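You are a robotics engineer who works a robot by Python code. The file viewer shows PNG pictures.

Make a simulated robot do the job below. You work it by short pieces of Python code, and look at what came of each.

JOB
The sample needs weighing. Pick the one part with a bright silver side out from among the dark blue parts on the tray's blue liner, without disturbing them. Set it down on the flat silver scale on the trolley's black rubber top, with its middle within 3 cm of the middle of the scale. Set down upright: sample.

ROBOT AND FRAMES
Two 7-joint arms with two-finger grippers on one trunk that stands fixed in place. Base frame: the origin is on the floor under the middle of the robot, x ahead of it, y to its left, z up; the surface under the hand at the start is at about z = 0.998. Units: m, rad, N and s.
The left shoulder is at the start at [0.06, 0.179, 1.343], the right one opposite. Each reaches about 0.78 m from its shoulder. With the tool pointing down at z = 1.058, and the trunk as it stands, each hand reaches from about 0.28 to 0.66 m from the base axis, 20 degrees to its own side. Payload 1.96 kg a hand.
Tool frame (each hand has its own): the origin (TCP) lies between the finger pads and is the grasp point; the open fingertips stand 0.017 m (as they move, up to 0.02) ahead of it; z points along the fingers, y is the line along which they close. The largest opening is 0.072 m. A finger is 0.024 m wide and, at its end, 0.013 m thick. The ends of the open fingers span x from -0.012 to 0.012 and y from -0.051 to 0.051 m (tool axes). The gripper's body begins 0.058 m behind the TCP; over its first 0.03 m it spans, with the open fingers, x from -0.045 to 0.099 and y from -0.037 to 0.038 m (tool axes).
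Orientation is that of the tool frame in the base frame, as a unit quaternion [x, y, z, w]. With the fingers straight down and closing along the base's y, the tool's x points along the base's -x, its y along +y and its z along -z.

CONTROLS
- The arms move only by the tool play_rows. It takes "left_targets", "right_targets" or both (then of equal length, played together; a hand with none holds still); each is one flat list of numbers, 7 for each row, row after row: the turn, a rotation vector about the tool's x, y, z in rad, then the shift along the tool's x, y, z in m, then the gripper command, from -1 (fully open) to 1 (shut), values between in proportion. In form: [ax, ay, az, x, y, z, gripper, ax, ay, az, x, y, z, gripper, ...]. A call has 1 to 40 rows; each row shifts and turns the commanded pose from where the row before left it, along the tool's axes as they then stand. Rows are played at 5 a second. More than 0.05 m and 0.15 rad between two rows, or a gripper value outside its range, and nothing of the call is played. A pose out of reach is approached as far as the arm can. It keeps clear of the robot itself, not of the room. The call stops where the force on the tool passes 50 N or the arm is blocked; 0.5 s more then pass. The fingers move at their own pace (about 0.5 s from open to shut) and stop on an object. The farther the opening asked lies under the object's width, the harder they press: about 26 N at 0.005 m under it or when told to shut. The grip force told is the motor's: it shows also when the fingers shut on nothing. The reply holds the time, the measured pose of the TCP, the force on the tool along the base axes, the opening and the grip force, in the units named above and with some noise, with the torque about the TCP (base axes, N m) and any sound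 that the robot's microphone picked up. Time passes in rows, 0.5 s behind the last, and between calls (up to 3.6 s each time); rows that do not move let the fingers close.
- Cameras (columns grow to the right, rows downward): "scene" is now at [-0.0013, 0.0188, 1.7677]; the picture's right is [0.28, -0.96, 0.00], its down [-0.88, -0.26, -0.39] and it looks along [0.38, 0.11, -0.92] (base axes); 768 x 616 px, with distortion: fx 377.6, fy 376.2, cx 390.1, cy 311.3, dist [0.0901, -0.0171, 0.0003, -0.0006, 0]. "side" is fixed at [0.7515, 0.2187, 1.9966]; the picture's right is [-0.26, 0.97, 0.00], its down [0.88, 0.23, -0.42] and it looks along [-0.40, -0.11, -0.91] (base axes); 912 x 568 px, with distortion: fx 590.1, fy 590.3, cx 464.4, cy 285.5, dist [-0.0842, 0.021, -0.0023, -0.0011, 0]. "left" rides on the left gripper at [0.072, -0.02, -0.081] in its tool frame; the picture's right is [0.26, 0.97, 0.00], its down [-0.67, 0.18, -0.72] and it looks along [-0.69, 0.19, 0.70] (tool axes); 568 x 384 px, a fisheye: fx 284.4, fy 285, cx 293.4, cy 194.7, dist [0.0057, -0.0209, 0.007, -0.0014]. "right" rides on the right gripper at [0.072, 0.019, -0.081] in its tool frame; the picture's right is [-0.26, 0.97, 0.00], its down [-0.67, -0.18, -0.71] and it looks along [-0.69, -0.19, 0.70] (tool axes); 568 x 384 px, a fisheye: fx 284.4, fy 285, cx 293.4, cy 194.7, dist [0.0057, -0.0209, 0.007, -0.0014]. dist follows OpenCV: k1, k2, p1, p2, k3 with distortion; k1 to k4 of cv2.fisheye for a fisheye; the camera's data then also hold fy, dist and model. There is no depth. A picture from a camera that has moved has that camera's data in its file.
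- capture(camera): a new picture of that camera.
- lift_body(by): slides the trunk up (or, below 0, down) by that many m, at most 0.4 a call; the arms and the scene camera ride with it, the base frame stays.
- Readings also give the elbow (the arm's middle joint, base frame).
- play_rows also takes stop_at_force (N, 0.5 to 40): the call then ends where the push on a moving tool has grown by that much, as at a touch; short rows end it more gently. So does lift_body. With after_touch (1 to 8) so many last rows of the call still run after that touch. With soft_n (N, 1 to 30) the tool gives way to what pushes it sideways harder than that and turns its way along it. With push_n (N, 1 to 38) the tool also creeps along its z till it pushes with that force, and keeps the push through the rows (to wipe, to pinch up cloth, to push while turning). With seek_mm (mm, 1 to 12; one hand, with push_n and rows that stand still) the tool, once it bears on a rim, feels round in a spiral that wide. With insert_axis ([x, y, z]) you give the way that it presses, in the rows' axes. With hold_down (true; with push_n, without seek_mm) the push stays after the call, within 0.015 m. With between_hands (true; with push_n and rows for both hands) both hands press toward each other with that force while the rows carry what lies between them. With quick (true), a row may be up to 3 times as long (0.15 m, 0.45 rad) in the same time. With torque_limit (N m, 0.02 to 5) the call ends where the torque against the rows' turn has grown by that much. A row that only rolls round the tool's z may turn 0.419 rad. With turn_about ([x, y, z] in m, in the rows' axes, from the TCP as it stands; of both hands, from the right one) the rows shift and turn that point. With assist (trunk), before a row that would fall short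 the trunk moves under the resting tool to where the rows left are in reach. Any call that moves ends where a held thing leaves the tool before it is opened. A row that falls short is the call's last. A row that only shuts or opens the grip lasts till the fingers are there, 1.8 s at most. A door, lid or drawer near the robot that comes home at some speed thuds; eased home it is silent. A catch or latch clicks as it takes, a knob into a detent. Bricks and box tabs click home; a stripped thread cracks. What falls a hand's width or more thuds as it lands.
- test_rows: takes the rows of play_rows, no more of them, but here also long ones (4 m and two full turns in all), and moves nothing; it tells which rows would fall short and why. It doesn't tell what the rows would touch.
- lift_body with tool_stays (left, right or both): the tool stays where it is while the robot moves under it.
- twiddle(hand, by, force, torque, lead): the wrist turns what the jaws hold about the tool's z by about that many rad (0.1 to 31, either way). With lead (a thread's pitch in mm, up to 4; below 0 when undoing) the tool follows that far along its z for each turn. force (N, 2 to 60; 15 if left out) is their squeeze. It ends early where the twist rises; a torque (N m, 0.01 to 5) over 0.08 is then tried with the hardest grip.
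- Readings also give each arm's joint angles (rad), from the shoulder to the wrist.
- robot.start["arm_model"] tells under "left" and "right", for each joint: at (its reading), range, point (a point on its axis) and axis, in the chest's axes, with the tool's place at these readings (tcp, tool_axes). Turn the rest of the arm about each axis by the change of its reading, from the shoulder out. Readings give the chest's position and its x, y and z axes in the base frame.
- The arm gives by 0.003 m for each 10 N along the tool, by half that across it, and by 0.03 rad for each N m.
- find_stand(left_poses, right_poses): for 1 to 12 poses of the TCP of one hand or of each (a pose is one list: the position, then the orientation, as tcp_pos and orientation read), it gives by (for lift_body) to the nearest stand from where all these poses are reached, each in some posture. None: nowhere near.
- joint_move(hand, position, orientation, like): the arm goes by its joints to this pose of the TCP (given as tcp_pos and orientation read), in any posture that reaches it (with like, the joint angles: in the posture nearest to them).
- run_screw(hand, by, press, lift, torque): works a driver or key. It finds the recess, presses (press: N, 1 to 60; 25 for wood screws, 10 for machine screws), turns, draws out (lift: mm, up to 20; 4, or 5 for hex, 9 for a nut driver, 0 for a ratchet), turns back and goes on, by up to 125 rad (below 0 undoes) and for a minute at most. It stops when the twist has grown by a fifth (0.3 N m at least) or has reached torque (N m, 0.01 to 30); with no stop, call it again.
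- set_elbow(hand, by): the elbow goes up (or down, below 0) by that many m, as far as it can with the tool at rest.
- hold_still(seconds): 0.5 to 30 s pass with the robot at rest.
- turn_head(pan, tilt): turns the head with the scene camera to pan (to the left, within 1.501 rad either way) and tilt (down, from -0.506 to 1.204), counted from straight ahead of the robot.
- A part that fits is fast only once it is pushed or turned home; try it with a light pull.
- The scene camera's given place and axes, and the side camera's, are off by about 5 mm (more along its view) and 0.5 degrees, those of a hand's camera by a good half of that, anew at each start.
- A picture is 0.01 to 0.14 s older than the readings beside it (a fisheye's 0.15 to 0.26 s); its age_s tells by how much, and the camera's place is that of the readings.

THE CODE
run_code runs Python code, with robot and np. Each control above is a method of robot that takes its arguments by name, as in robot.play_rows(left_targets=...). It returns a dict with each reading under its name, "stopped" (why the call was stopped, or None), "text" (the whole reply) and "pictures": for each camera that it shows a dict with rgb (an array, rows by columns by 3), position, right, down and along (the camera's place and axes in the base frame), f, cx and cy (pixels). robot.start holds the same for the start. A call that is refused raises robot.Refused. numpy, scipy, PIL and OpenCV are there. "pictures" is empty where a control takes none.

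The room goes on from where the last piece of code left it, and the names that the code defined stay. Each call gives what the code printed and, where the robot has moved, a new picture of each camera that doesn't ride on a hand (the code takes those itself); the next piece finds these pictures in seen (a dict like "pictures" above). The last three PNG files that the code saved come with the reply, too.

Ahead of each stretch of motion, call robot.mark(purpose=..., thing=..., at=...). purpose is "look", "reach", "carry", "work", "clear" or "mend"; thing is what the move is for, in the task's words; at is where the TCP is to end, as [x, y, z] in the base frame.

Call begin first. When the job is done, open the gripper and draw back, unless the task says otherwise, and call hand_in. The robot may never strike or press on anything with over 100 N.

Request:
begin()

```text
The code runs in /workdir/runs/start0.
clock: 0.0
left_tcp_pos: [0.1286, 0.5205, 1.1721]
left_orientation: [0.0, 1.0, -0.001, -0.001]
left_ft_force: [0.5, -0.4, 0.3]
left_torque: [-0.01, -0.03, 0.02]
left_width: 0.0719
left_finger_force: 0.1
left_joint angles: [1.344, 0.349, -0.031, 2.119, 0.017, 0.674, -1.388]
left_elbow: [0.0901, 0.3, 1.5849]
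right_tcp_pos: [0.3964, -0.0687, 1.2504]
right_orientation: [0.001, 1.0, -0.001, 0.0]
right_ft_force: [0.0, 1.1, -0.1]
right_torque: [-0.03, 0.03, -0.01]
right_width: 0.0722
right_finger_force: 0.0
right_joint angles: [-0.305, 0.182, 0.009, 2.046, -0.002, 0.915, 0.314]
right_elbow: [0.1364, -0.1522, 1.6019]
trunk travel left (down, up): [-0.888, 0.102]
chest position: [0.0014, 0.0026, 1.3432]
chest axes: [[1.0, -0.0002, -0.0007], [0.0002, 1.0, -0.0012], [0.0007, 0.0012, 1.0]]
head pan, tilt: [0.281, 1.166]
at 0 s; pictures: scene, side
```

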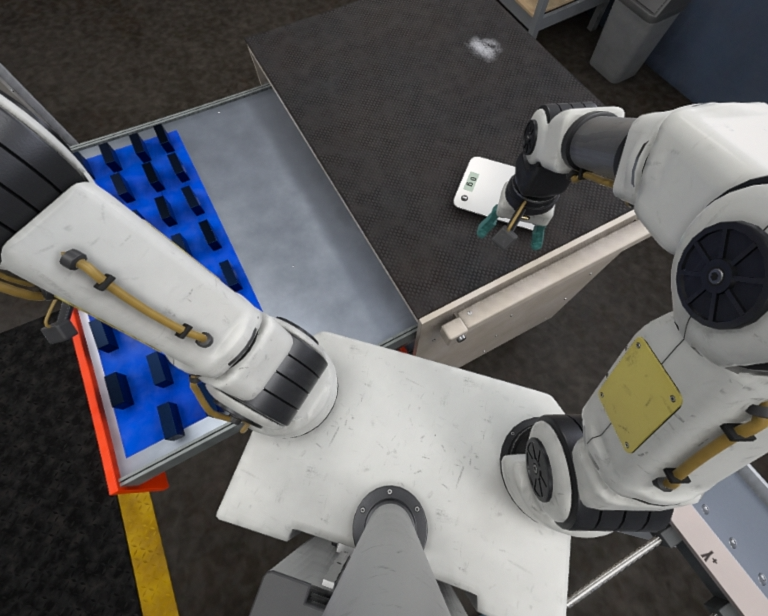

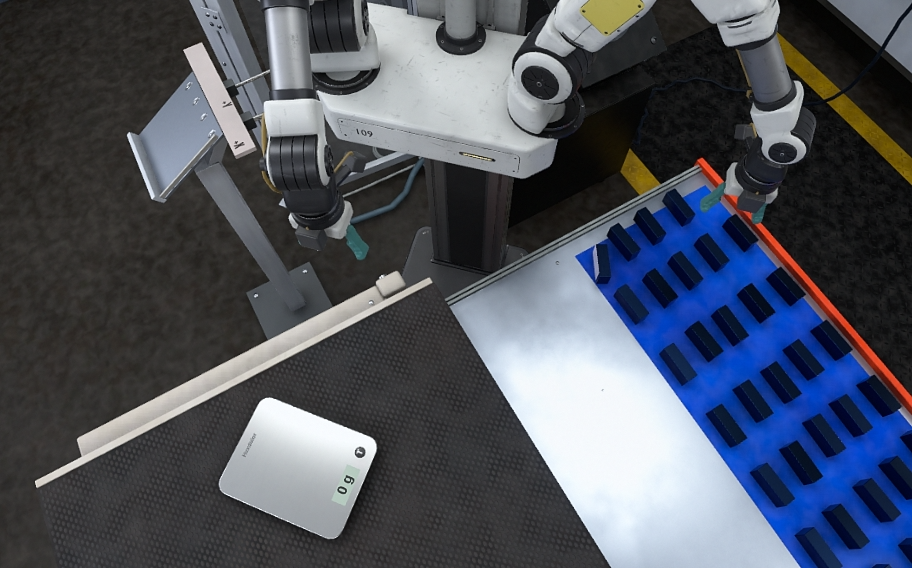

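```python
import cv2, os
from PIL import Image
print(robot.start.keys())
P=robot.start['pictures']
for k,v in P.items():
    print(k,{a:(b if a!='rgb' else b.shape) for a,b in v.items()})
def save(img,name,box=None,s=1):
    if box: img=img[box[1]:box[3],box[0]:box[2]]
    im=Image.fromarray(np.asarray(img).astype(np.uint8))
    im=im.resize((int(im.width*s),int(im.height*s)),Image.BICUBIC)
    im.save(name)
save(P['side']['rgb'],'a.png',(560,180,720,340),6)
L=robot.capture(camera='left'); R=robot.capture(camera='right')
print(L['text'])
print({a:(b if a!='rgb' else b.shape) for a,b in L['pictures']['left'].items()})
save(L['pictures']['left']['rgb'],'l.png',s=2)
save(R['pictures']['right']['rgb'],'r.png',s=2)
print(robot.start['arm_model'])
```

```text
dict_keys(['stopped', 'text', 'clock', 'left_tcp_pos', 'left_orientation', 'left_ft_force', 'left_torque', 'left_width', 'left_finger_force', 'left_joint angles', 'left_elbow', 'right_tcp_pos', 'right_orientation', 'right_ft_force', 'right_torque', 'right_width', 'right_finger_force', 'right_joint angles', 'right_elbow', 'trunk travel left (down, up)', 'chest position', 'chest axes', 'head pan, tilt', 'pictures', 'arm_model'])
scene {'position': array([-1.3000e-03,  1.8800e-02,  1.7677e+00]), 'right': array([ 0.2779, -0.9606,  0.001 ]), 'down': array([-0.8835, -0.256 , -0.3922]), 'along': array([ 0.377 ,  0.1081, -0.9199]), 'f': 377.6, 'cx': 390.1, 'cy': 311.3, 'fy': 376.2, 'dist': array([ 0.0901, -0.0171,  0.0003, -0.0006,  0.    ]), 'model': 'radial', 'age_s': 0.036, 'rgb': (616, 768, 3)}
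right {'position': array([ 0.323 , -0.0488,  1.3307]), 'right': array([ 0.2631,  0.9648, -0.0012]), 'down': array([ 0.6745, -0.1831,  0.7151]), 'along': array([ 0.6898, -0.189 , -0.6989]), 'f': 284.4, 'cx': 293.4, 'cy': 194.7, 'fy': 285.0, 'dist': array([ 0.0057, -0.0209,  0.007 , -0.0014]), 'model': 'fisheye', 'age_s': 0.205, 'rgb': (384, 568, 3)}
left {'position': array([0.0557, 0.502 , 1.2534]), 'right': array([-2.608e-01,  9.654e-01,  7.000e-04]), 'down': array([0.6757, 0.182 , 0.7144]), 'along': array([ 0.6895,  0.1868, -0.6998]), 'f': 284.4, 'cx': 293.4, 'cy': 194.7, 'fy': 285.0, 'dist': array([ 0.0057, -0.0209,  0.007 , -0.0014]), 'model': 'fisheye', 'age_s': 0.216, 'rgb': (384, 568, 3)}
side {'position': array([0.7515, 0.2187, 1.9966]), 'right': array([-0.2576,  0.9662,  0.    ]), 'down': array([ 0.8785,  0.2342, -0.4163]), 'along': array([-0.4022, -0.1072, -0.9092]), 'f': 590.1, 'cx': 464.4, 'cy': 285.5, 'fy': 590.3, 'dist': array([-0.0842,  0.021 , -0.0023, -0.0011,  0.    ]), 'model': 'radial', 'age_s': 0.038, 'rgb': (568, 912, 3)}
taken
{'position': array([0.0557, 0.502 , 1.2534]), 'right': array([-2.608e-01,  9.654e-01,  7.000e-04]), 'down': array([0.6757, 0.182 , 0.7144]), 'along': array([ 0.6895,  0.1868, -0.6998]), 'f': 284.4, 'cx': 293.4, 'cy': 194.7, 'fy': 285.0, 'dist': array([ 0.0057, -0.0209,  0.007 , -0.0014]), 'model': 'fisheye', 'age_s': 0.216, 'rgb': (384, 568, 3)}
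{'left': {'at': [1.3439, 0.34907, -0.03211, 2.11866, 0.01763, 0.67405, -1.38789], 'range': [[-2.25147, 2.25147], [-0.31416, 2.70526], [-2.56563, 2.56563], [0.03491, 2.56563], [-2.86234, 2.86234], [-2.00713, 0.95993], [-3.00197, 3.00197]], 'point': [[0.0591, 0.177, -0.0993], [0.0591, 0.1769, 0.0007], [0.0652, 0.2038, 0.0768], [0.0859, 0.2984, 0.2427], [0.1028, 0.3864, 0.1861], [0.1271, 0.5173, 0.0199], [0.1271, 0.5174, -0.0501]], 'axis': [[-0.0007, -0.0012, 1.0], [-0.9744, 0.2249, -0.0004], [-0.0763, -0.3321, -0.9401], [-0.9807, 0.1954, 0.0105], [-0.1141, -0.6147, 0.7805], [-0.9833, 0.182, -0.0005], [-0.0007, -0.0012, 1.0]], 'slides': [False, False, False, False, False, False, False], 'tcp': [0.1272, 0.5175, -0.1681], 'tool_axes': [[-1.0, 0.0001, -0.0007], [0.0001, 1.0, 0.0012], [0.0007, 0.0012, -1.0]]}, 'right': {'at': [-0.30456, 0.18204, 0.00803, 2.04518, -0.0014, 0.91438, 0.31364], 'range': [[-2.25147, 2.25147], [-0.31416, 2.70526], [-2.56563, 2.56563], [0.03491, 2.56563], [-2.86234, 2.86234], [-2.00713, 0.95993], [-3.00197, 3.00197]], 'point': [[0.0591, -0.1801, -0.0998], [0.0591, -0.1802, 0.0002], [0.073, -0.1759, 0.0799], [0.1378, -0.1554, 0.2595], [0.2334, -0.1244, 0.2259], [0.394, -0.0722, 0.0961], [0.394, -0.0721, 0.0261]], 'axis': [[0.0007, 0.0012, -1.0], [-0.2999, 0.954, 0.001], [0.1721, 0.0531, 0.9836], [-0.3075, 0.9515, 0.0024], [0.754, 0.2452, -0.6094], [-0.3083, 0.9513, 0.0013], [0.0006, 0.0016, -1.0]], 'slides': [False, False, False, False, False, False, False], 'tcp': [0.3941, -0.0719, -0.0919], 'tool_axes': [[-1.0, 0.0001, -0.0006], [0.0001, 1.0, 0.0016], [0.0006, 0.0016, -1.0]]}}
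at 0 s; pictures: a.png, l.png, r.png
```

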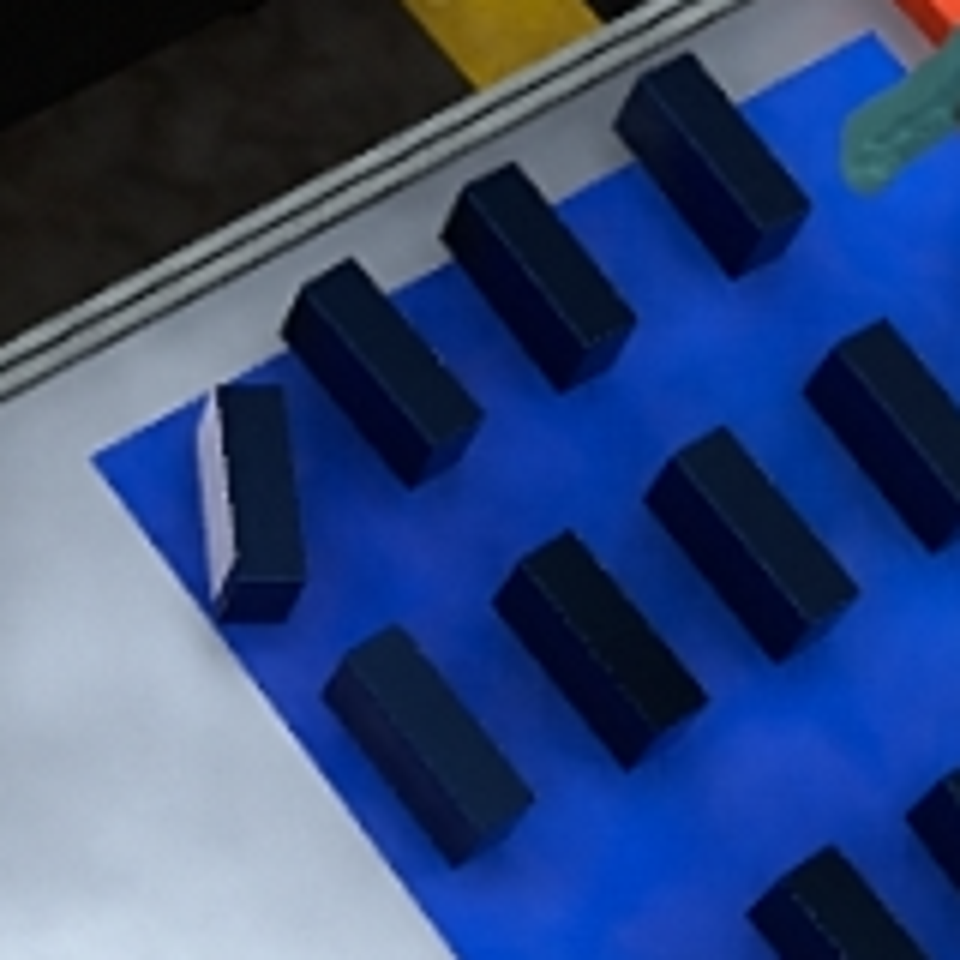

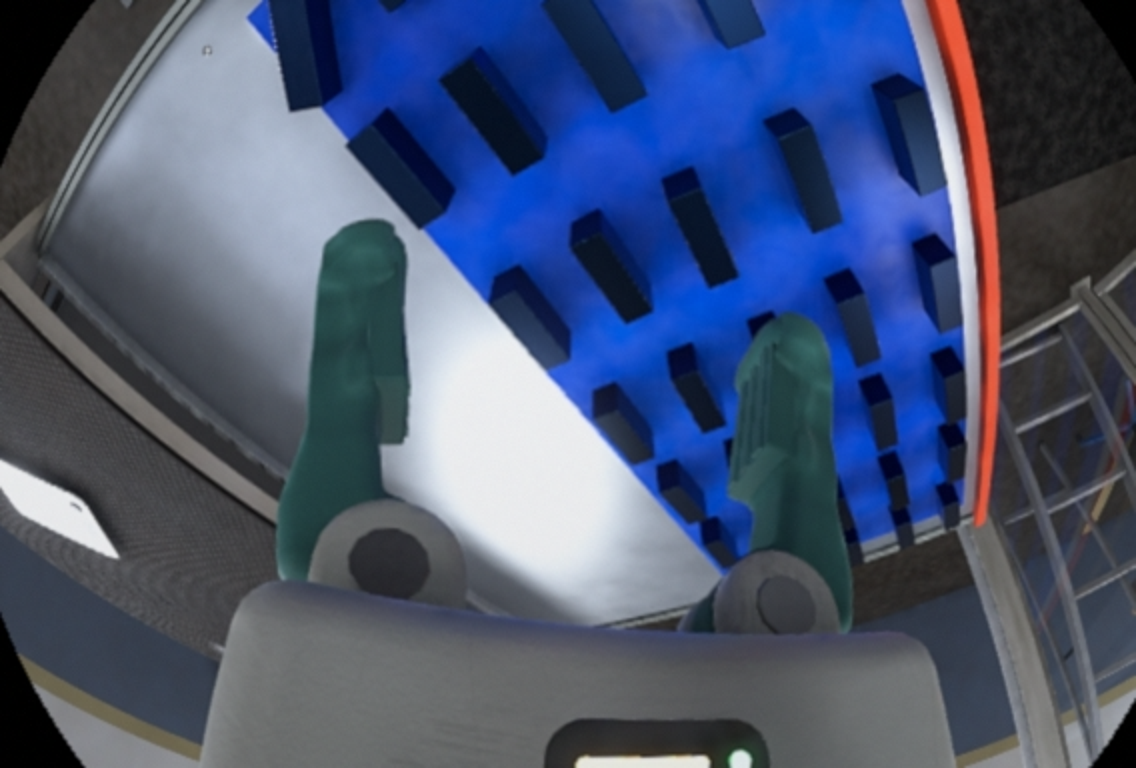

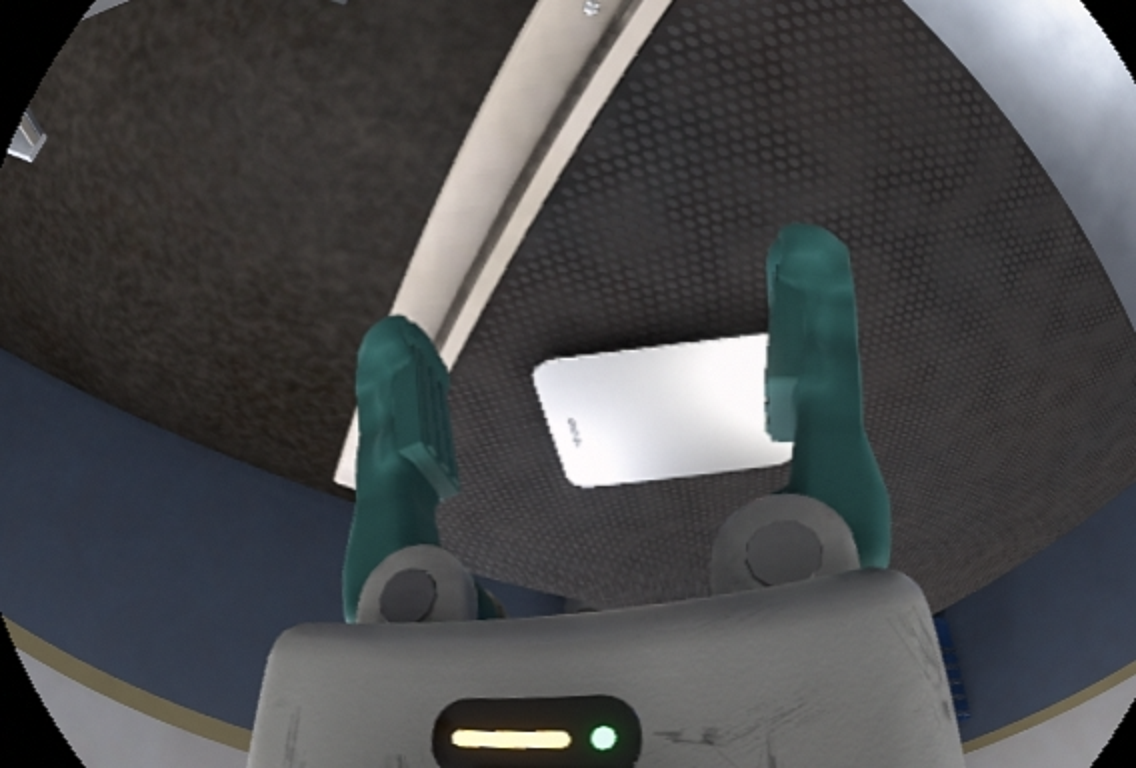

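```python
from scipy.spatial.transform import Rotation as Rot
from scipy.optimize import least_squares
np.set_printoptions(precision=4,suppress=True)
def KD(c):
    return np.array([[c['f'],0,c['cx']],[0,c['fy'],c['cy']],[0,0,1.]]),np.array(c['dist'],float)
def RM(c):
    M=np.array([c['right'],c['down'],c['along']],float)
    u,s,vt=np.linalg.svd(M); return u@vt
def ray(c,uv):
    K,D=KD(c); p=np.array(uv,float).reshape(1,1,2)
    q=(cv2.fisheye.undistortPoints(p,K,D) if c['model']=='fisheye' else cv2.undistortPoints(p,K,D)).ravel()
    d=RM(c).T@np.array([q[0],q[1],1]); return d/np.linalg.norm(d)
def proj(c,X):
    K,D=KD(c); X=np.array(X,float).reshape(-1,3)
    Y=(X-c['position'])@RM(c).T
    if c['model']=='fisheye':
        r=np.hypot(Y[:,0],Y[:,1]); th=np.arctan2(r,Y[:,2]); td=th*(1+D[0]*th**2+D[1]*th**4+D[2]*th**6+D[3]*th**8)
        return np.c_[K[0,0]*td*Y[:,0]/r+K[0,2],K[1,1]*td*Y[:,1]/r+K[1,2]]
    return cv2.projectPoints(Y.reshape(-1,1,3),np.zeros(3),np.zeros(3),K,D)[0].reshape(-1,2)
def onz(c,uv,z):
    d=ray(c,uv); return c['position']+d*(z-c['position'][2])/d[2]
def tri(obs):
    A=np.zeros((3,3));b=np.zeros(3)
    for c,uv in obs:
        d=ray(c,uv);M=np.eye(3)-np.outer(d,d);A+=M;b+=M@c['position']
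    X=np.linalg.solve(A,b)
    return X,[float(np.linalg.norm(np.cross(X-c['position'],ray(c,uv)))) for c,uv in obs]
S=P['side'];C=P['scene'];L0=L['pictures']['left'];R0=R['pictures']['right']
def a(u,v): return (560+(u+.5)/6-.5,180+(v+.5)/6-.5)
def h(u,v): return ((u+.5)/2-.5,(v+.5)/2-.5)
print('liner corner',tri([(S,a(91,459)),(L0,h(247,18))]))
print('sample top far corners',tri([(S,a(237,580)),(L0,h(290,110))]),tri([(S,a(303,580)),(L0,h(324,106))]))
print('sample bottom far',tri([(S,a(287,621)),(L0,h(342,90))]))
print('nb',tri([(S,a(534,797)),(L0,h(446,211))]))
save(S['rgb'],'a.png',(200,380,400,560),5)
save(C['rgb'],'b.png',(430,130,590,270),6)
save(L0['rgb'],'c.png',(100,0,300,130),5)
```

```text
liner corner (array([0.1351, 0.2945, 0.8925]), [0.0024805364554871274, 0.002480536455487257])
sample top far corners (array([0.1873, 0.3483, 0.9269]), [0.0020506627986021783, 0.0020506627986022776]) (array([0.182 , 0.3709, 0.9264]), [0.0009655318175292854, 0.0009655318175292982])
sample bottom far (array([0.1815, 0.3716, 0.8948]), [0.002041977541026534, 0.0020419775410265247])
nb (array([0.2416, 0.4581, 0.9274]), [0.00027409388157846577, 0.0002740938815785194])
at 0 s; pictures: a.png, b.png, c.png
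```

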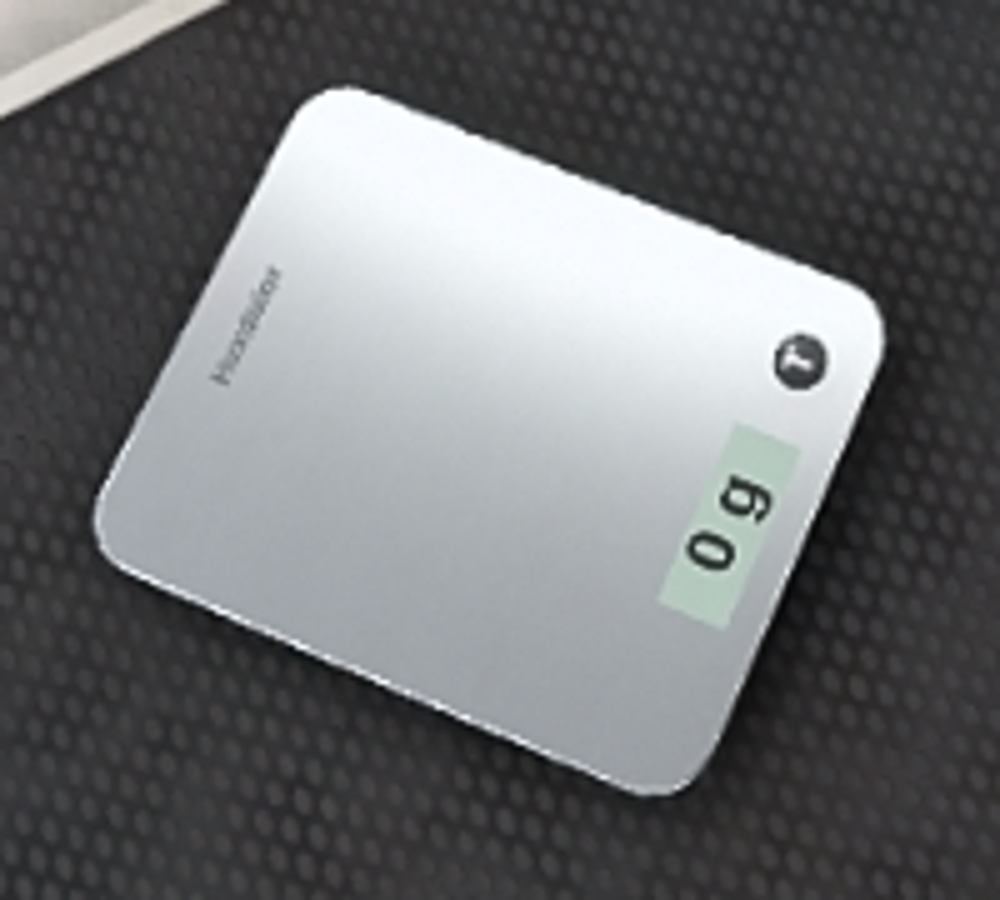

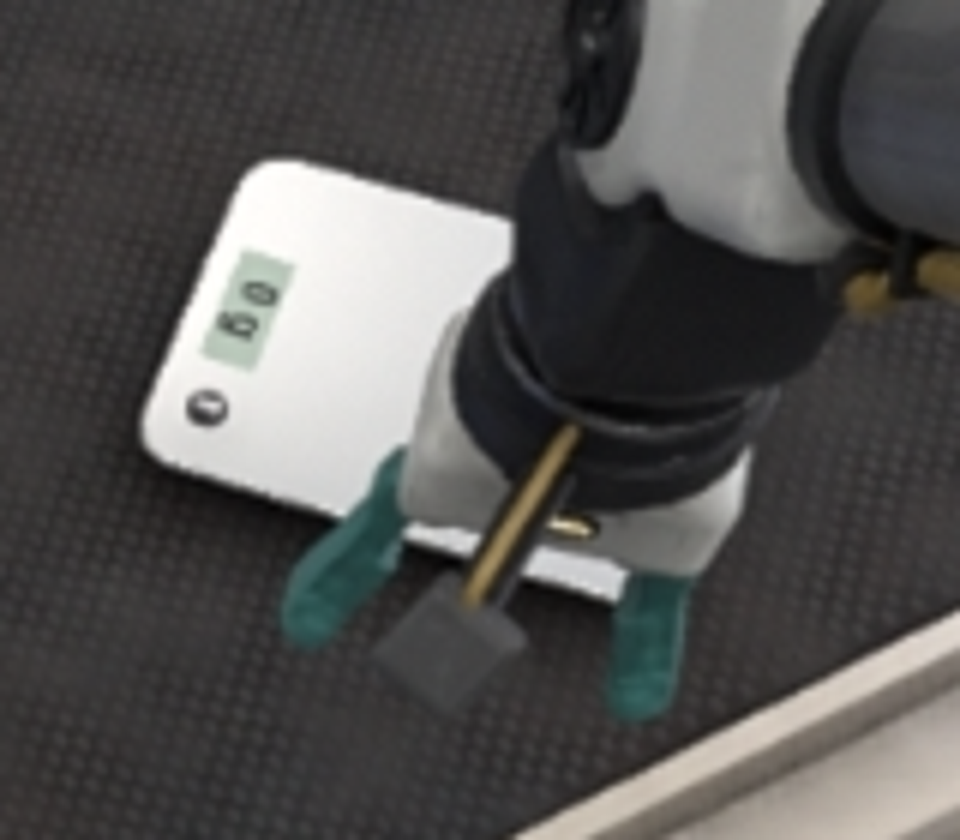

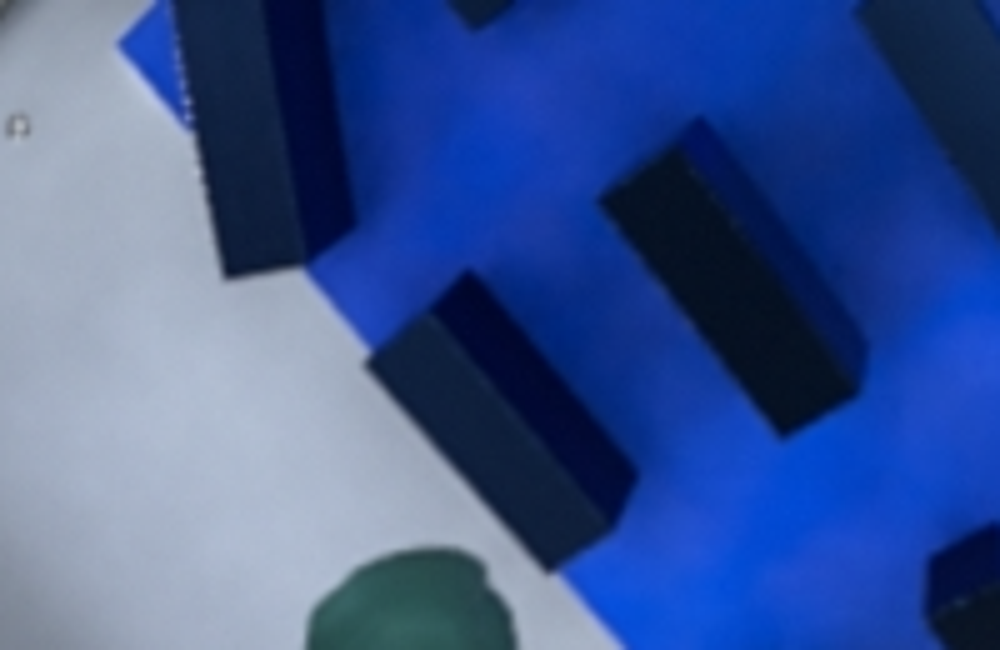

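```python
zt=0.927
top=[onz(S,a(*p),zt) for p in [(218,386),(283,385),(303,580),(237,580)]]
print(np.array(top), np.mean(top,0))
d=(top[2]+top[3]-top[0]-top[1])/2; print(d,np.linalg.norm(d),np.degrees(np.arctan2(d[1],d[0])))
n1=[onz(S,a(*p),zt) for p in [(299,286),(352,257),(485,411),(433,441)]]
n2=[onz(S,a(*p),zt) for p in [(343,653),(398,624),(534,797),(478,827)]]
print(np.array(n1));print(np.array(n2))
def s5(u,v): return (200+(u+.5)/5-.5,380+(v+.5)/5-.5)
def c6(u,v): return (430+(u+.5)/6-.5,130+(v+.5)/6-.5)
print('button',tri([(S,s5(801,361)),(C,c6(207,407))]))
for p,q in [((738,422),(255,372)),((801,446),(201,356)),((725,630),(243,250)),((659,603),(297,262))]:
    print(tri([(S,s5(*p)),(C,c6(*q))]))
print('logo',tri([(S,s5(246,326)),(R0,h(574,432))]))
print('button L',tri([(S,s5(801,361)),(L0,h(76,506))]))
print('tray wall', [onz(S,a(*p),0.95) for p in [(0,345),(670,0),(0,400),(750,0)]])
save(S['rgb'],'a.png',(400,130,780,400),3)
save(C['rgb'],'b.png',(60,250,460,520),3)
```

```text
[[0.1169 0.3313 0.927 ]
 [0.1106 0.3532 0.927 ]
 [0.1829 0.3716 0.927 ]
 [0.1886 0.35   0.927 ]] [0.1497 0.3515 0.927 ]
[0.072  0.0185 0.    ] 0.07433566313310216 14.435803932330007
[[0.07   0.3524 0.927 ]
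 [0.0534 0.3688 0.927 ]
 [0.1024 0.4229 0.927 ]
 [0.1188 0.407  0.927 ]]
[[0.2061 0.3889 0.927 ]
 [0.1908 0.4053 0.927 ]
 [0.2414 0.4584 0.927 ]
 [0.2567 0.4419 0.927 ]]
button (array([0.6504, 0.0163, 1.0166]), [0.0011202209884290902, 0.0011202209884291128])
(array([0.6744, 0.0018, 1.0148]), [0.00046667070970428414, 0.00046667070970417735])
(array([0.6761, 0.0245, 1.0154]), [0.0008237722860756176, 0.0008237722860755867])
(array([0.7368, 0.0193, 1.0138]), [0.0009534840529464652, 0.0009534840529464328])
(array([ 0.7347, -0.0036,  1.0155]), [0.000754374896137974, 0.00075437489613801])
logo (array([ 0.689 , -0.1646,  1.0098]), [0.0037557249640846014, 0.0037557249640845065])
button L (array([0.6493, 0.0134, 1.0167]), [0.0021723824509233846, 0.0021723824509235668])
tray wall [array([0.1342, 0.2544, 0.95  ]), array([-0.0684,  0.4617,  0.95  ]), array([0.155 , 0.2584, 0.95  ]), array([-0.0763,  0.4901,  0.95  ])]
at 0 s; pictures: a.png, b.png
```

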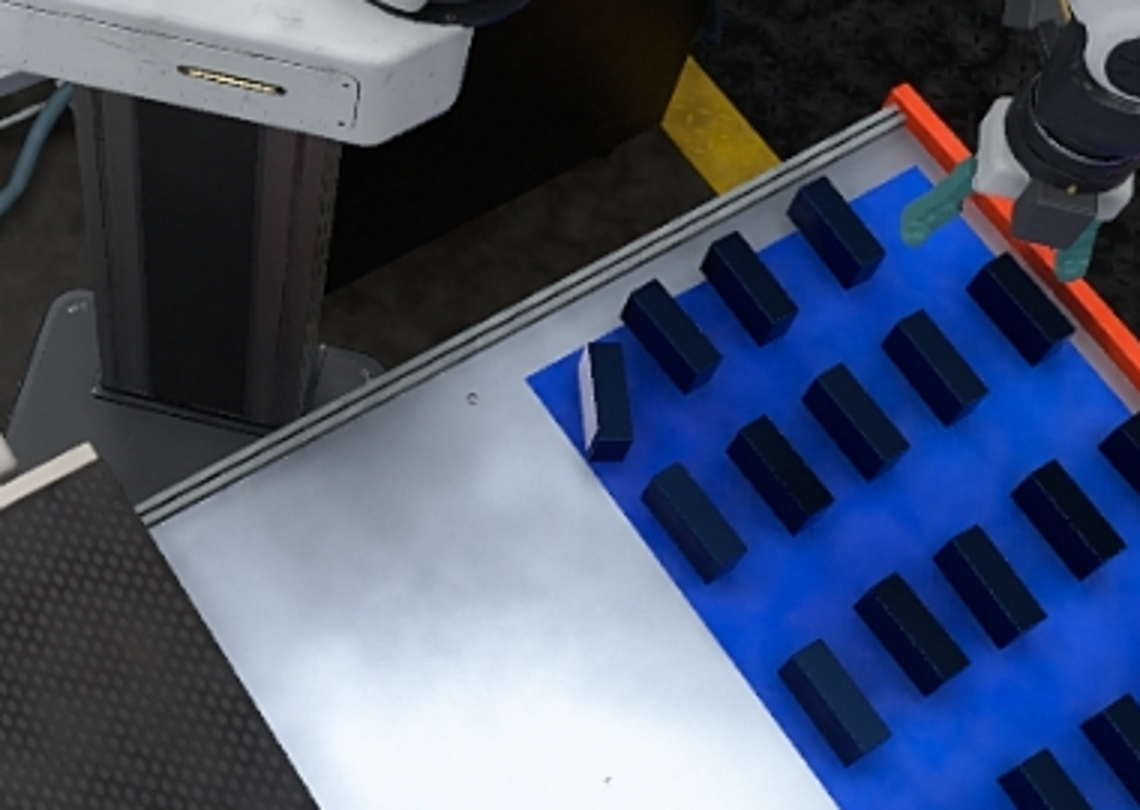

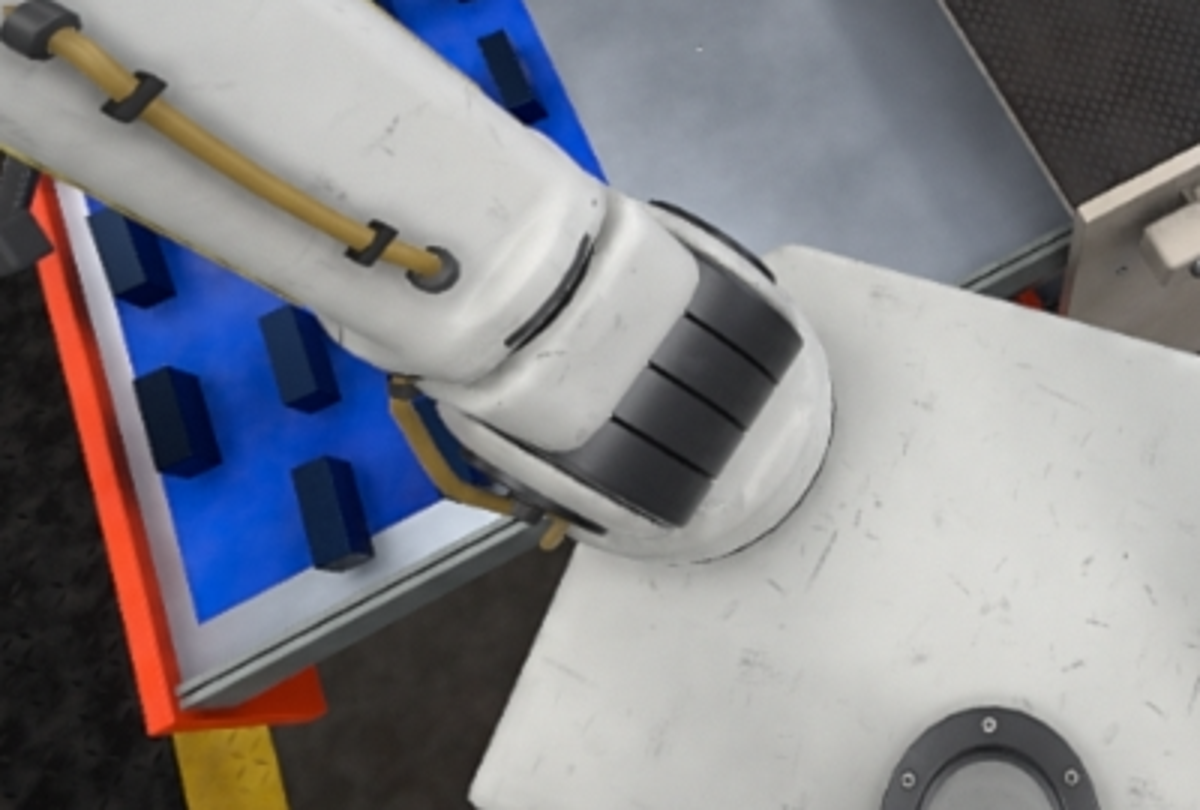

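```python
g=cv2.cvtColor(S['rgb'],cv2.COLOR_RGB2GRAY)
m=(g>105).astype(np.uint8)
n,lab=cv2.connectedComponents(m)
mm=(lab==lab[460,295]).astype(np.uint8)
ct=max(cv2.findContours(mm,cv2.RETR_EXTERNAL,cv2.CHAIN_APPROX_NONE)[0],key=len).reshape(-1,2)
pts=np.array([onz(S,p,1.015) for p in ct])
rect=cv2.minAreaRect((pts[:,:2]*1000).astype(np.float32));print(rect)
SC=np.array([rect[0][0]/1000,rect[0][1]/1000,1.015])
def ori(head,tilt):
    hd,t=np.radians(head),np.radians(tilt)
    u=np.array([np.cos(hd),np.sin(hd),0]);k=np.array([0,0,1.])
    z=np.sin(t)*u-np.cos(t)*k; x=np.cos(t)*u+np.sin(t)*k
    return Rot.from_matrix(np.c_[x,np.cross(z,x),z])
print(ori(180,0).as_quat())
for t in [0,20,25,30,35,40]:
    gp=[0.15,0.3515,0.92]+list(ori(194.4,t).as_quat())
    try: r=robot.find_stand(left_poses=[gp]); print(t,'grasp',r['text'])
    except robot.Refused as e: print(t,e)
    for hd in [-21,-35,-50]:
        pp=[SC[0],SC[1],1.042]+list(ori(hd,t).as_quat())
        try:
            r=robot.find_stand(left_poses=[pp]); print('   ',hd,r['text'])
        except robot.Refused as e: print(t,e)
```

```text
((697.4964599609375, -76.22928619384766), (220.7659149169922, 170.6472625732422), 84.33728790283203)
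[ 0.  1.  0. -0.]
0 grasp by: 0.0
    -21 by: None
    -35 by: None
    -50 by: None
20 grasp by: 0.0
    -21 by: None
    -35 by: None
    -50 by: None
25 grasp by: 0.0
    -21 by: None
    -35 by: None
    -50 by: None
30 grasp by: 0.0
    -21 by: None
    -35 by: None
    -50 by: None
35 grasp by: 0.0
    -21 by: None
    -35 by: None
    -50 by: None
40 grasp by: 0.0
    -21 by: None
    -35 by: None
    -50 by: None
at 0 s; pictures: scene, side
```

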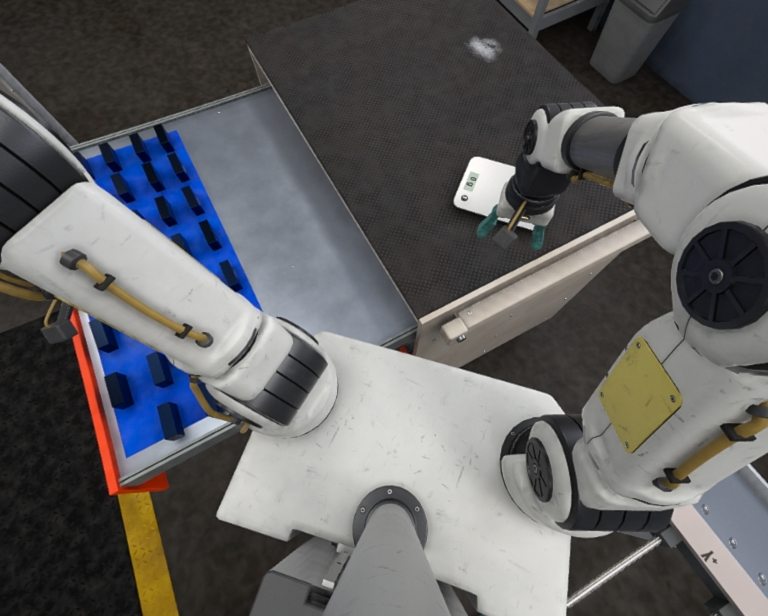

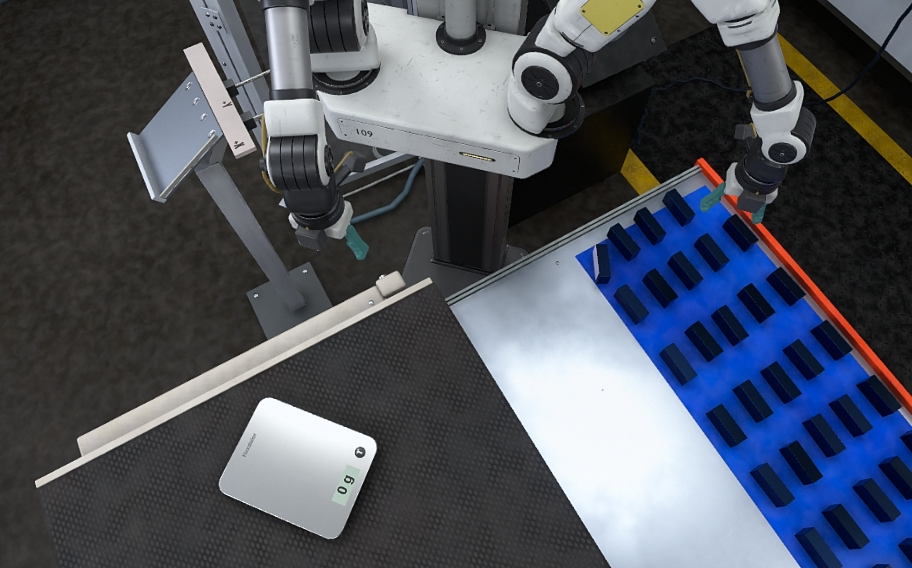

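```python
AM=robot.start['arm_model']
CH=np.array(robot.start['chest position']);CA=np.array(robot.start['chest axes'])
def fk(hand,q,dz=0):
    m=AM[hand];R=np.eye(3);t=np.zeros(3);pts=[]
    for i in range(7):
        p=np.array(m['point'][i]);ax=np.array(m['axis'][i]);ax/=np.linalg.norm(ax)
        pts.append(R@p+t)
        Ri=Rot.from_rotvec(ax*(q[i]-m['at'][i])).as_matrix()
        t=R@(p-Ri@p)+t;R=R@Ri
    T=R@np.array(m['tcp'])+t;A=R@np.array(m['tool_axes']).T
    o=CH+[0,0,dz]
    return CA.T@T+o,CA.T@A,np.array(pts)@CA+o
print(fk('left',AM['left']['at']))
for q4 in [0.035,0.1,0.2,0.3,0.4,0.5,0.6]:
    q=list(AM['left']['at']);q[3]=q4
    p=fk('left',q)[2];print(q4,np.linalg.norm(p[5]-p[1]))
def rel(p0,R0,p1,R1,g):
    return list((R0.inv()*R1).as_rotvec())+list(R0.inv().apply(np.array(p1)-p0))+[g]
def mkrows(p0,R0,way):
    rows=[]
    for p,Rr,g in way:
        rows+=rel(p0,R0,p,Rr,g);p0=np.array(p);R0=Rr
    return [float(x) for x in rows]
pL=np.array(robot.start['left_tcp_pos']);RL=Rot.from_quat(robot.start['left_orientation'])
pR=np.array(robot.start['right_tcp_pos']);RR=Rot.from_quat(robot.start['right_orientation'])
for t in [30,40,50]:
    way=[([0.17,0.36,1.0],ori(194.4,t),-.3),([0.15,0.3515,0.92],ori(194.4,t),-.3),([0.17,0.36,1.0],ori(194.4,t),1),([0.3,0.33,1.08],ori(220,t),1),([0.45,0.22,1.1],ori(260,t),1),([0.58,0.08,1.1],ori(290,t),1),([0.65,-0.02,1.08],ori(310,t),1),([SC[0],SC[1],1.06],ori(320,t),1),([SC[0],SC[1],1.042],ori(320,t),1)]
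    r=robot.test_rows(left_targets=mkrows(pL,RL,way));print(t,r['text'])
```

```text
(array([0.1286, 0.5199, 1.1744]), array([[-1.    ,  0.0003,  0.    ],
       [ 0.0003,  1.    , -0.    ],
       [-0.    , -0.    , -1.    ]]), array([[0.0605, 0.1795, 1.2436],
       [0.0605, 0.1795, 1.3436],
       [0.0667, 0.2065, 1.4197],
       [0.0875, 0.3013, 1.5855],
       [0.1044, 0.3892, 1.5288],
       [0.1286, 0.5199, 1.3624],
       [0.1286, 0.5199, 1.2924]]))
0.035 0.5841803895386825
0.1 0.5857875950983101
0.2 0.5870582605665334
0.3 0.5868694421035888
0.4 0.5852216192608352
0.5 0.5821189774790169
0.6 0.5775693994732691
30 left hand would fall short: row 5, 8, 9 (row 5: joint 6 at its end (1 is at the shoulder); short by 0.15 m and 0.559 rad; no clear posture reaches the last pose from here; with assist the robot looks for a place from which the rows are in reach)
40 left hand would fall short: row 4, 5, 6, 7, 8, 9 (row 4: joint 6 at its end (1 is at the shoulder); short by 0.075 m and 0.227 rad; the last pose is in reach with the trunk moved by -0.05 m; with assist the robot looks for a place from which the rows are in reach)
50 left hand would fall short: row 4, 5, 6, 7, 8, 9 (row 4: joint 6 at its end (1 is at the shoulder); short by 0.137 m and 0.401 rad; another posture of the arm reaches the last pose; with assist the robot looks for a place from which the rows are in reach)
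at 0 s; pictures: scene, side
```

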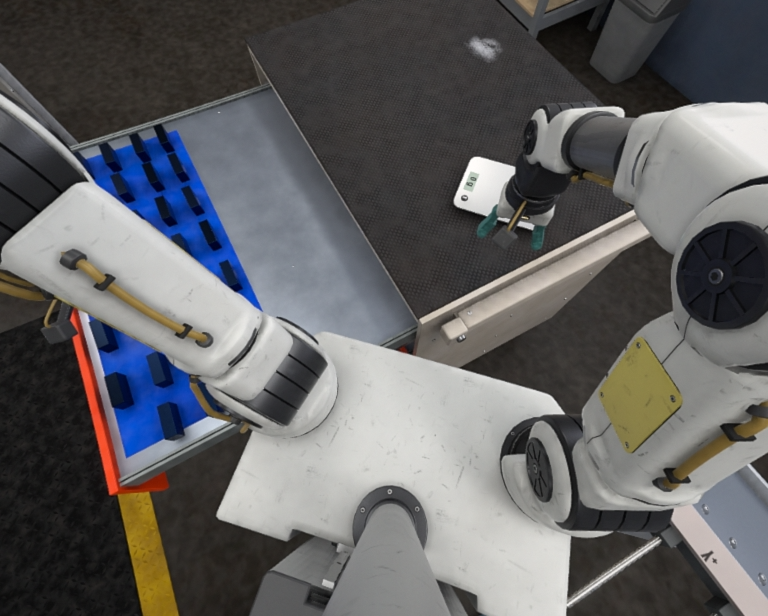

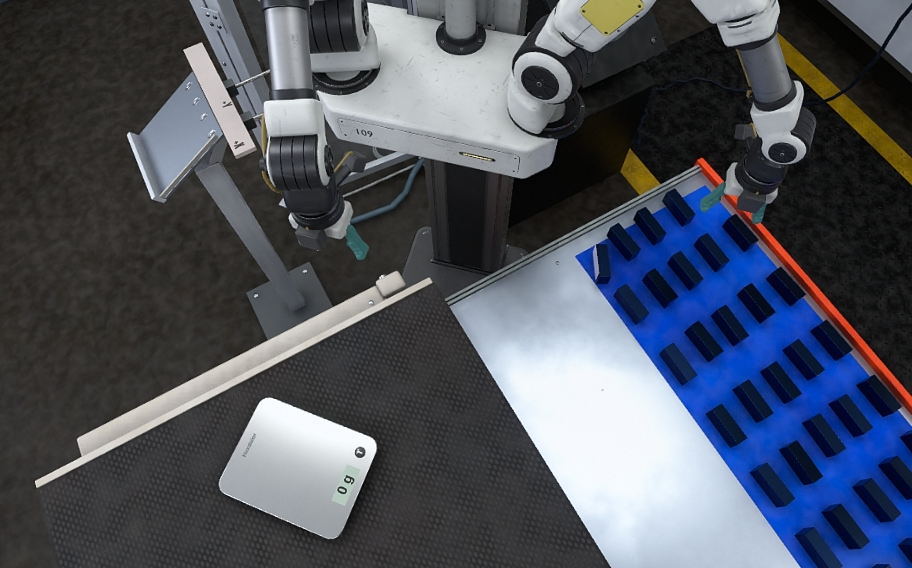

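```python
def overlay(c,polys,box,s,name,gam=1.0):
    img=c['rgb'][box[1]:box[3],box[0]:box[2]]
    img=(255*(img/255.)**gam).astype(np.uint8)
    img=cv2.resize(img,None,fx=s,fy=s,interpolation=cv2.INTER_CUBIC)
    for X,col in polys:
        uv=(proj(c,X)-box[:2]+.5)*s-.5
        if len(uv)==1: cv2.circle(img,tuple(int(x) for x in np.round(uv[0])),4,col,1)
        else: cv2.polylines(img,[np.round(uv).astype(np.int32)],True,col,1,cv2.LINE_AA)
    Image.fromarray(img).save(name)
def body(p,Rr):
    out=[]
    for z,col in [(-0.058,(255,0,0)),(-0.088,(0,255,0))]:
        out.append((p+Rr.apply([[-.045,-.037,z],[.099,-.037,z],[.099,.038,z],[-.045,.038,z]]),col))
    out.append((p+Rr.apply([[-.012,-.051,.017],[.012,-.051,.017],[.012,.051,.017],[-.012,.051,.017]]),(255,255,0)))
    return out
overlay(S,body(pL,RL),(680,90,830,240),6,'a.png',0.7)
overlay(S,body(pR,RR),(250,130,400,280),6,'b.png',0.7)
overlay(C,body(pR,RR),(450,110,600,260),6,'c.png',0.7)
```

```text
at 0 s; pictures: a.png, b.png, c.png
```

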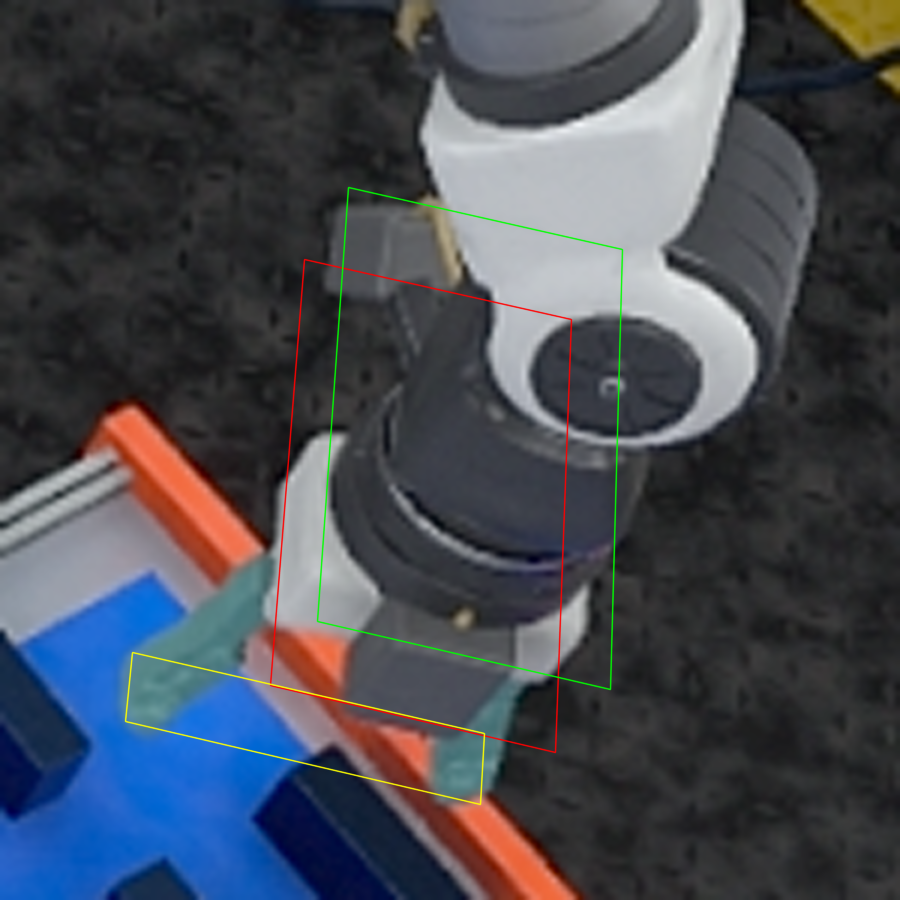

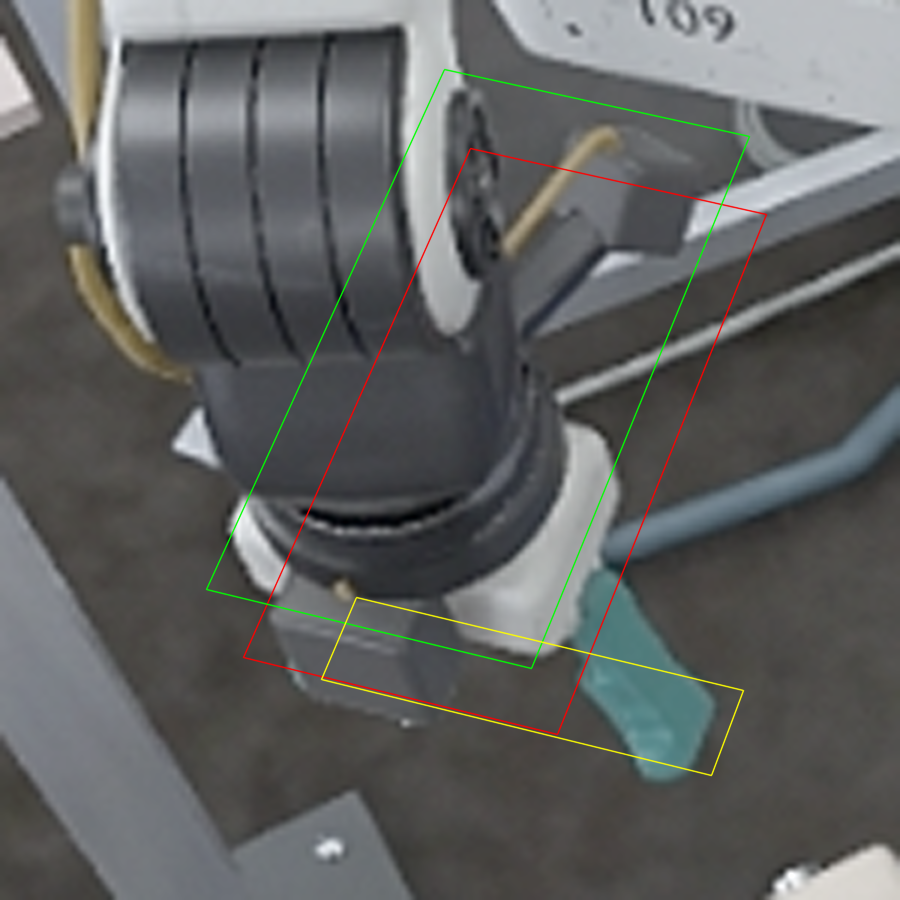

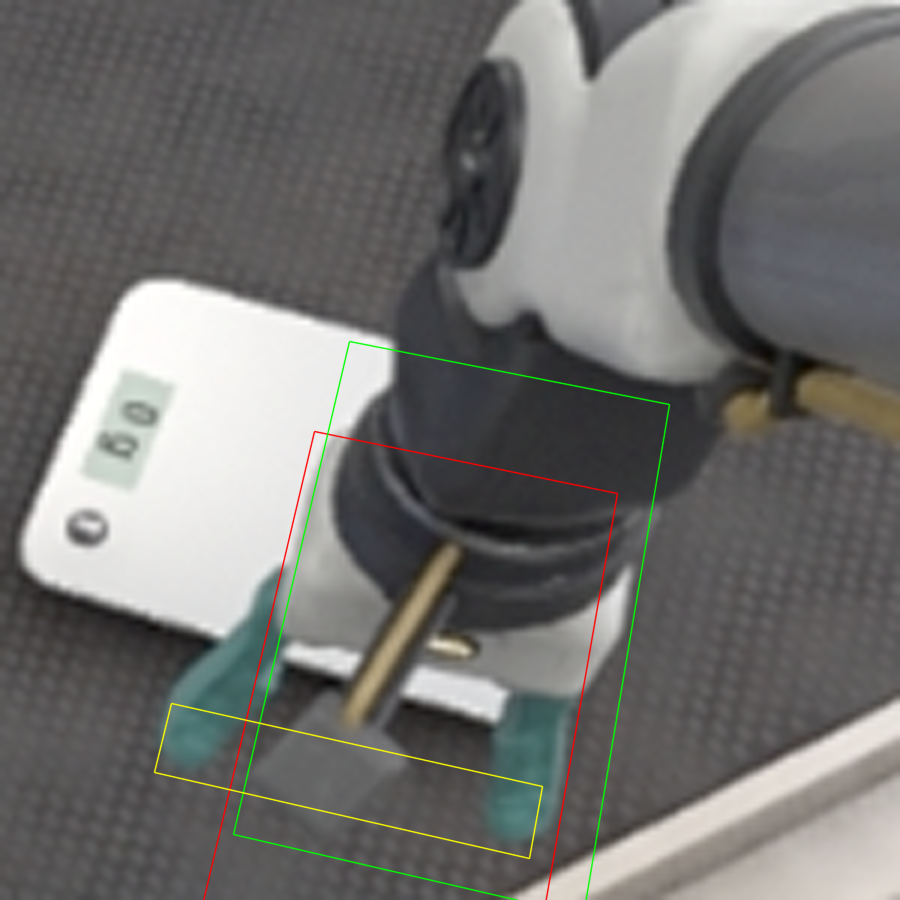

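```python
def trial(t,hd,zc,short=0.0,right=None,mid=None):
    e=SC[:2]-short*np.array([0.928,-0.372])
    way=[([0.17,0.357,0.99],ori(194.4,t),-.3),([0.15,0.3515,0.92],ori(194.4,t),-.3),([0.15,0.3515,0.985],ori(194.4,t),1),
      ([0.22,0.33,1.03],ori(235,t),1),([0.33,0.28,1.08],ori(275,t),1),([0.46,0.17,1.12],ori(305,t),1),([0.6,0.03,zc],ori(hd-3,t),1),([e[0],e[1],zc],ori(hd,t),1),([e[0],e[1],zc-0.015],ori(hd,t),1)]
    kw=dict(left_targets=mkrows(pL,RL,way))
    if right is not None:
        kw['right_targets']=mkrows(pR,RR,[(pR+np.array(right)*min(1,(i+1)/3),RR,-1) for i in range(len(way))])
    return robot.test_rows(**kw)['text']
for t in [35,38,41]:
    for hd in [320,330]:
        for right in [None,[-0.02,-0.13,0]]:
            print(t,hd,right,trial(t,hd,1.14,0.004,right))
```

```text
35 320 None every row is in reach
35 320 [-0.02, -0.13, 0] every row is in reach
35 330 None every row is in reach
35 330 [-0.02, -0.13, 0] every row is in reach
38 320 None every row is in reach
38 320 [-0.02, -0.13, 0] every row is in reach
38 330 None every row is in reach
38 330 [-0.02, -0.13, 0] every row is in reach
41 320 None every row is in reach
41 320 [-0.02, -0.13, 0] every row is in reach
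41 330 None every row is in reach
41 330 [-0.02, -0.13, 0] every row is in reach
at 0 s; pictures: scene, side
```

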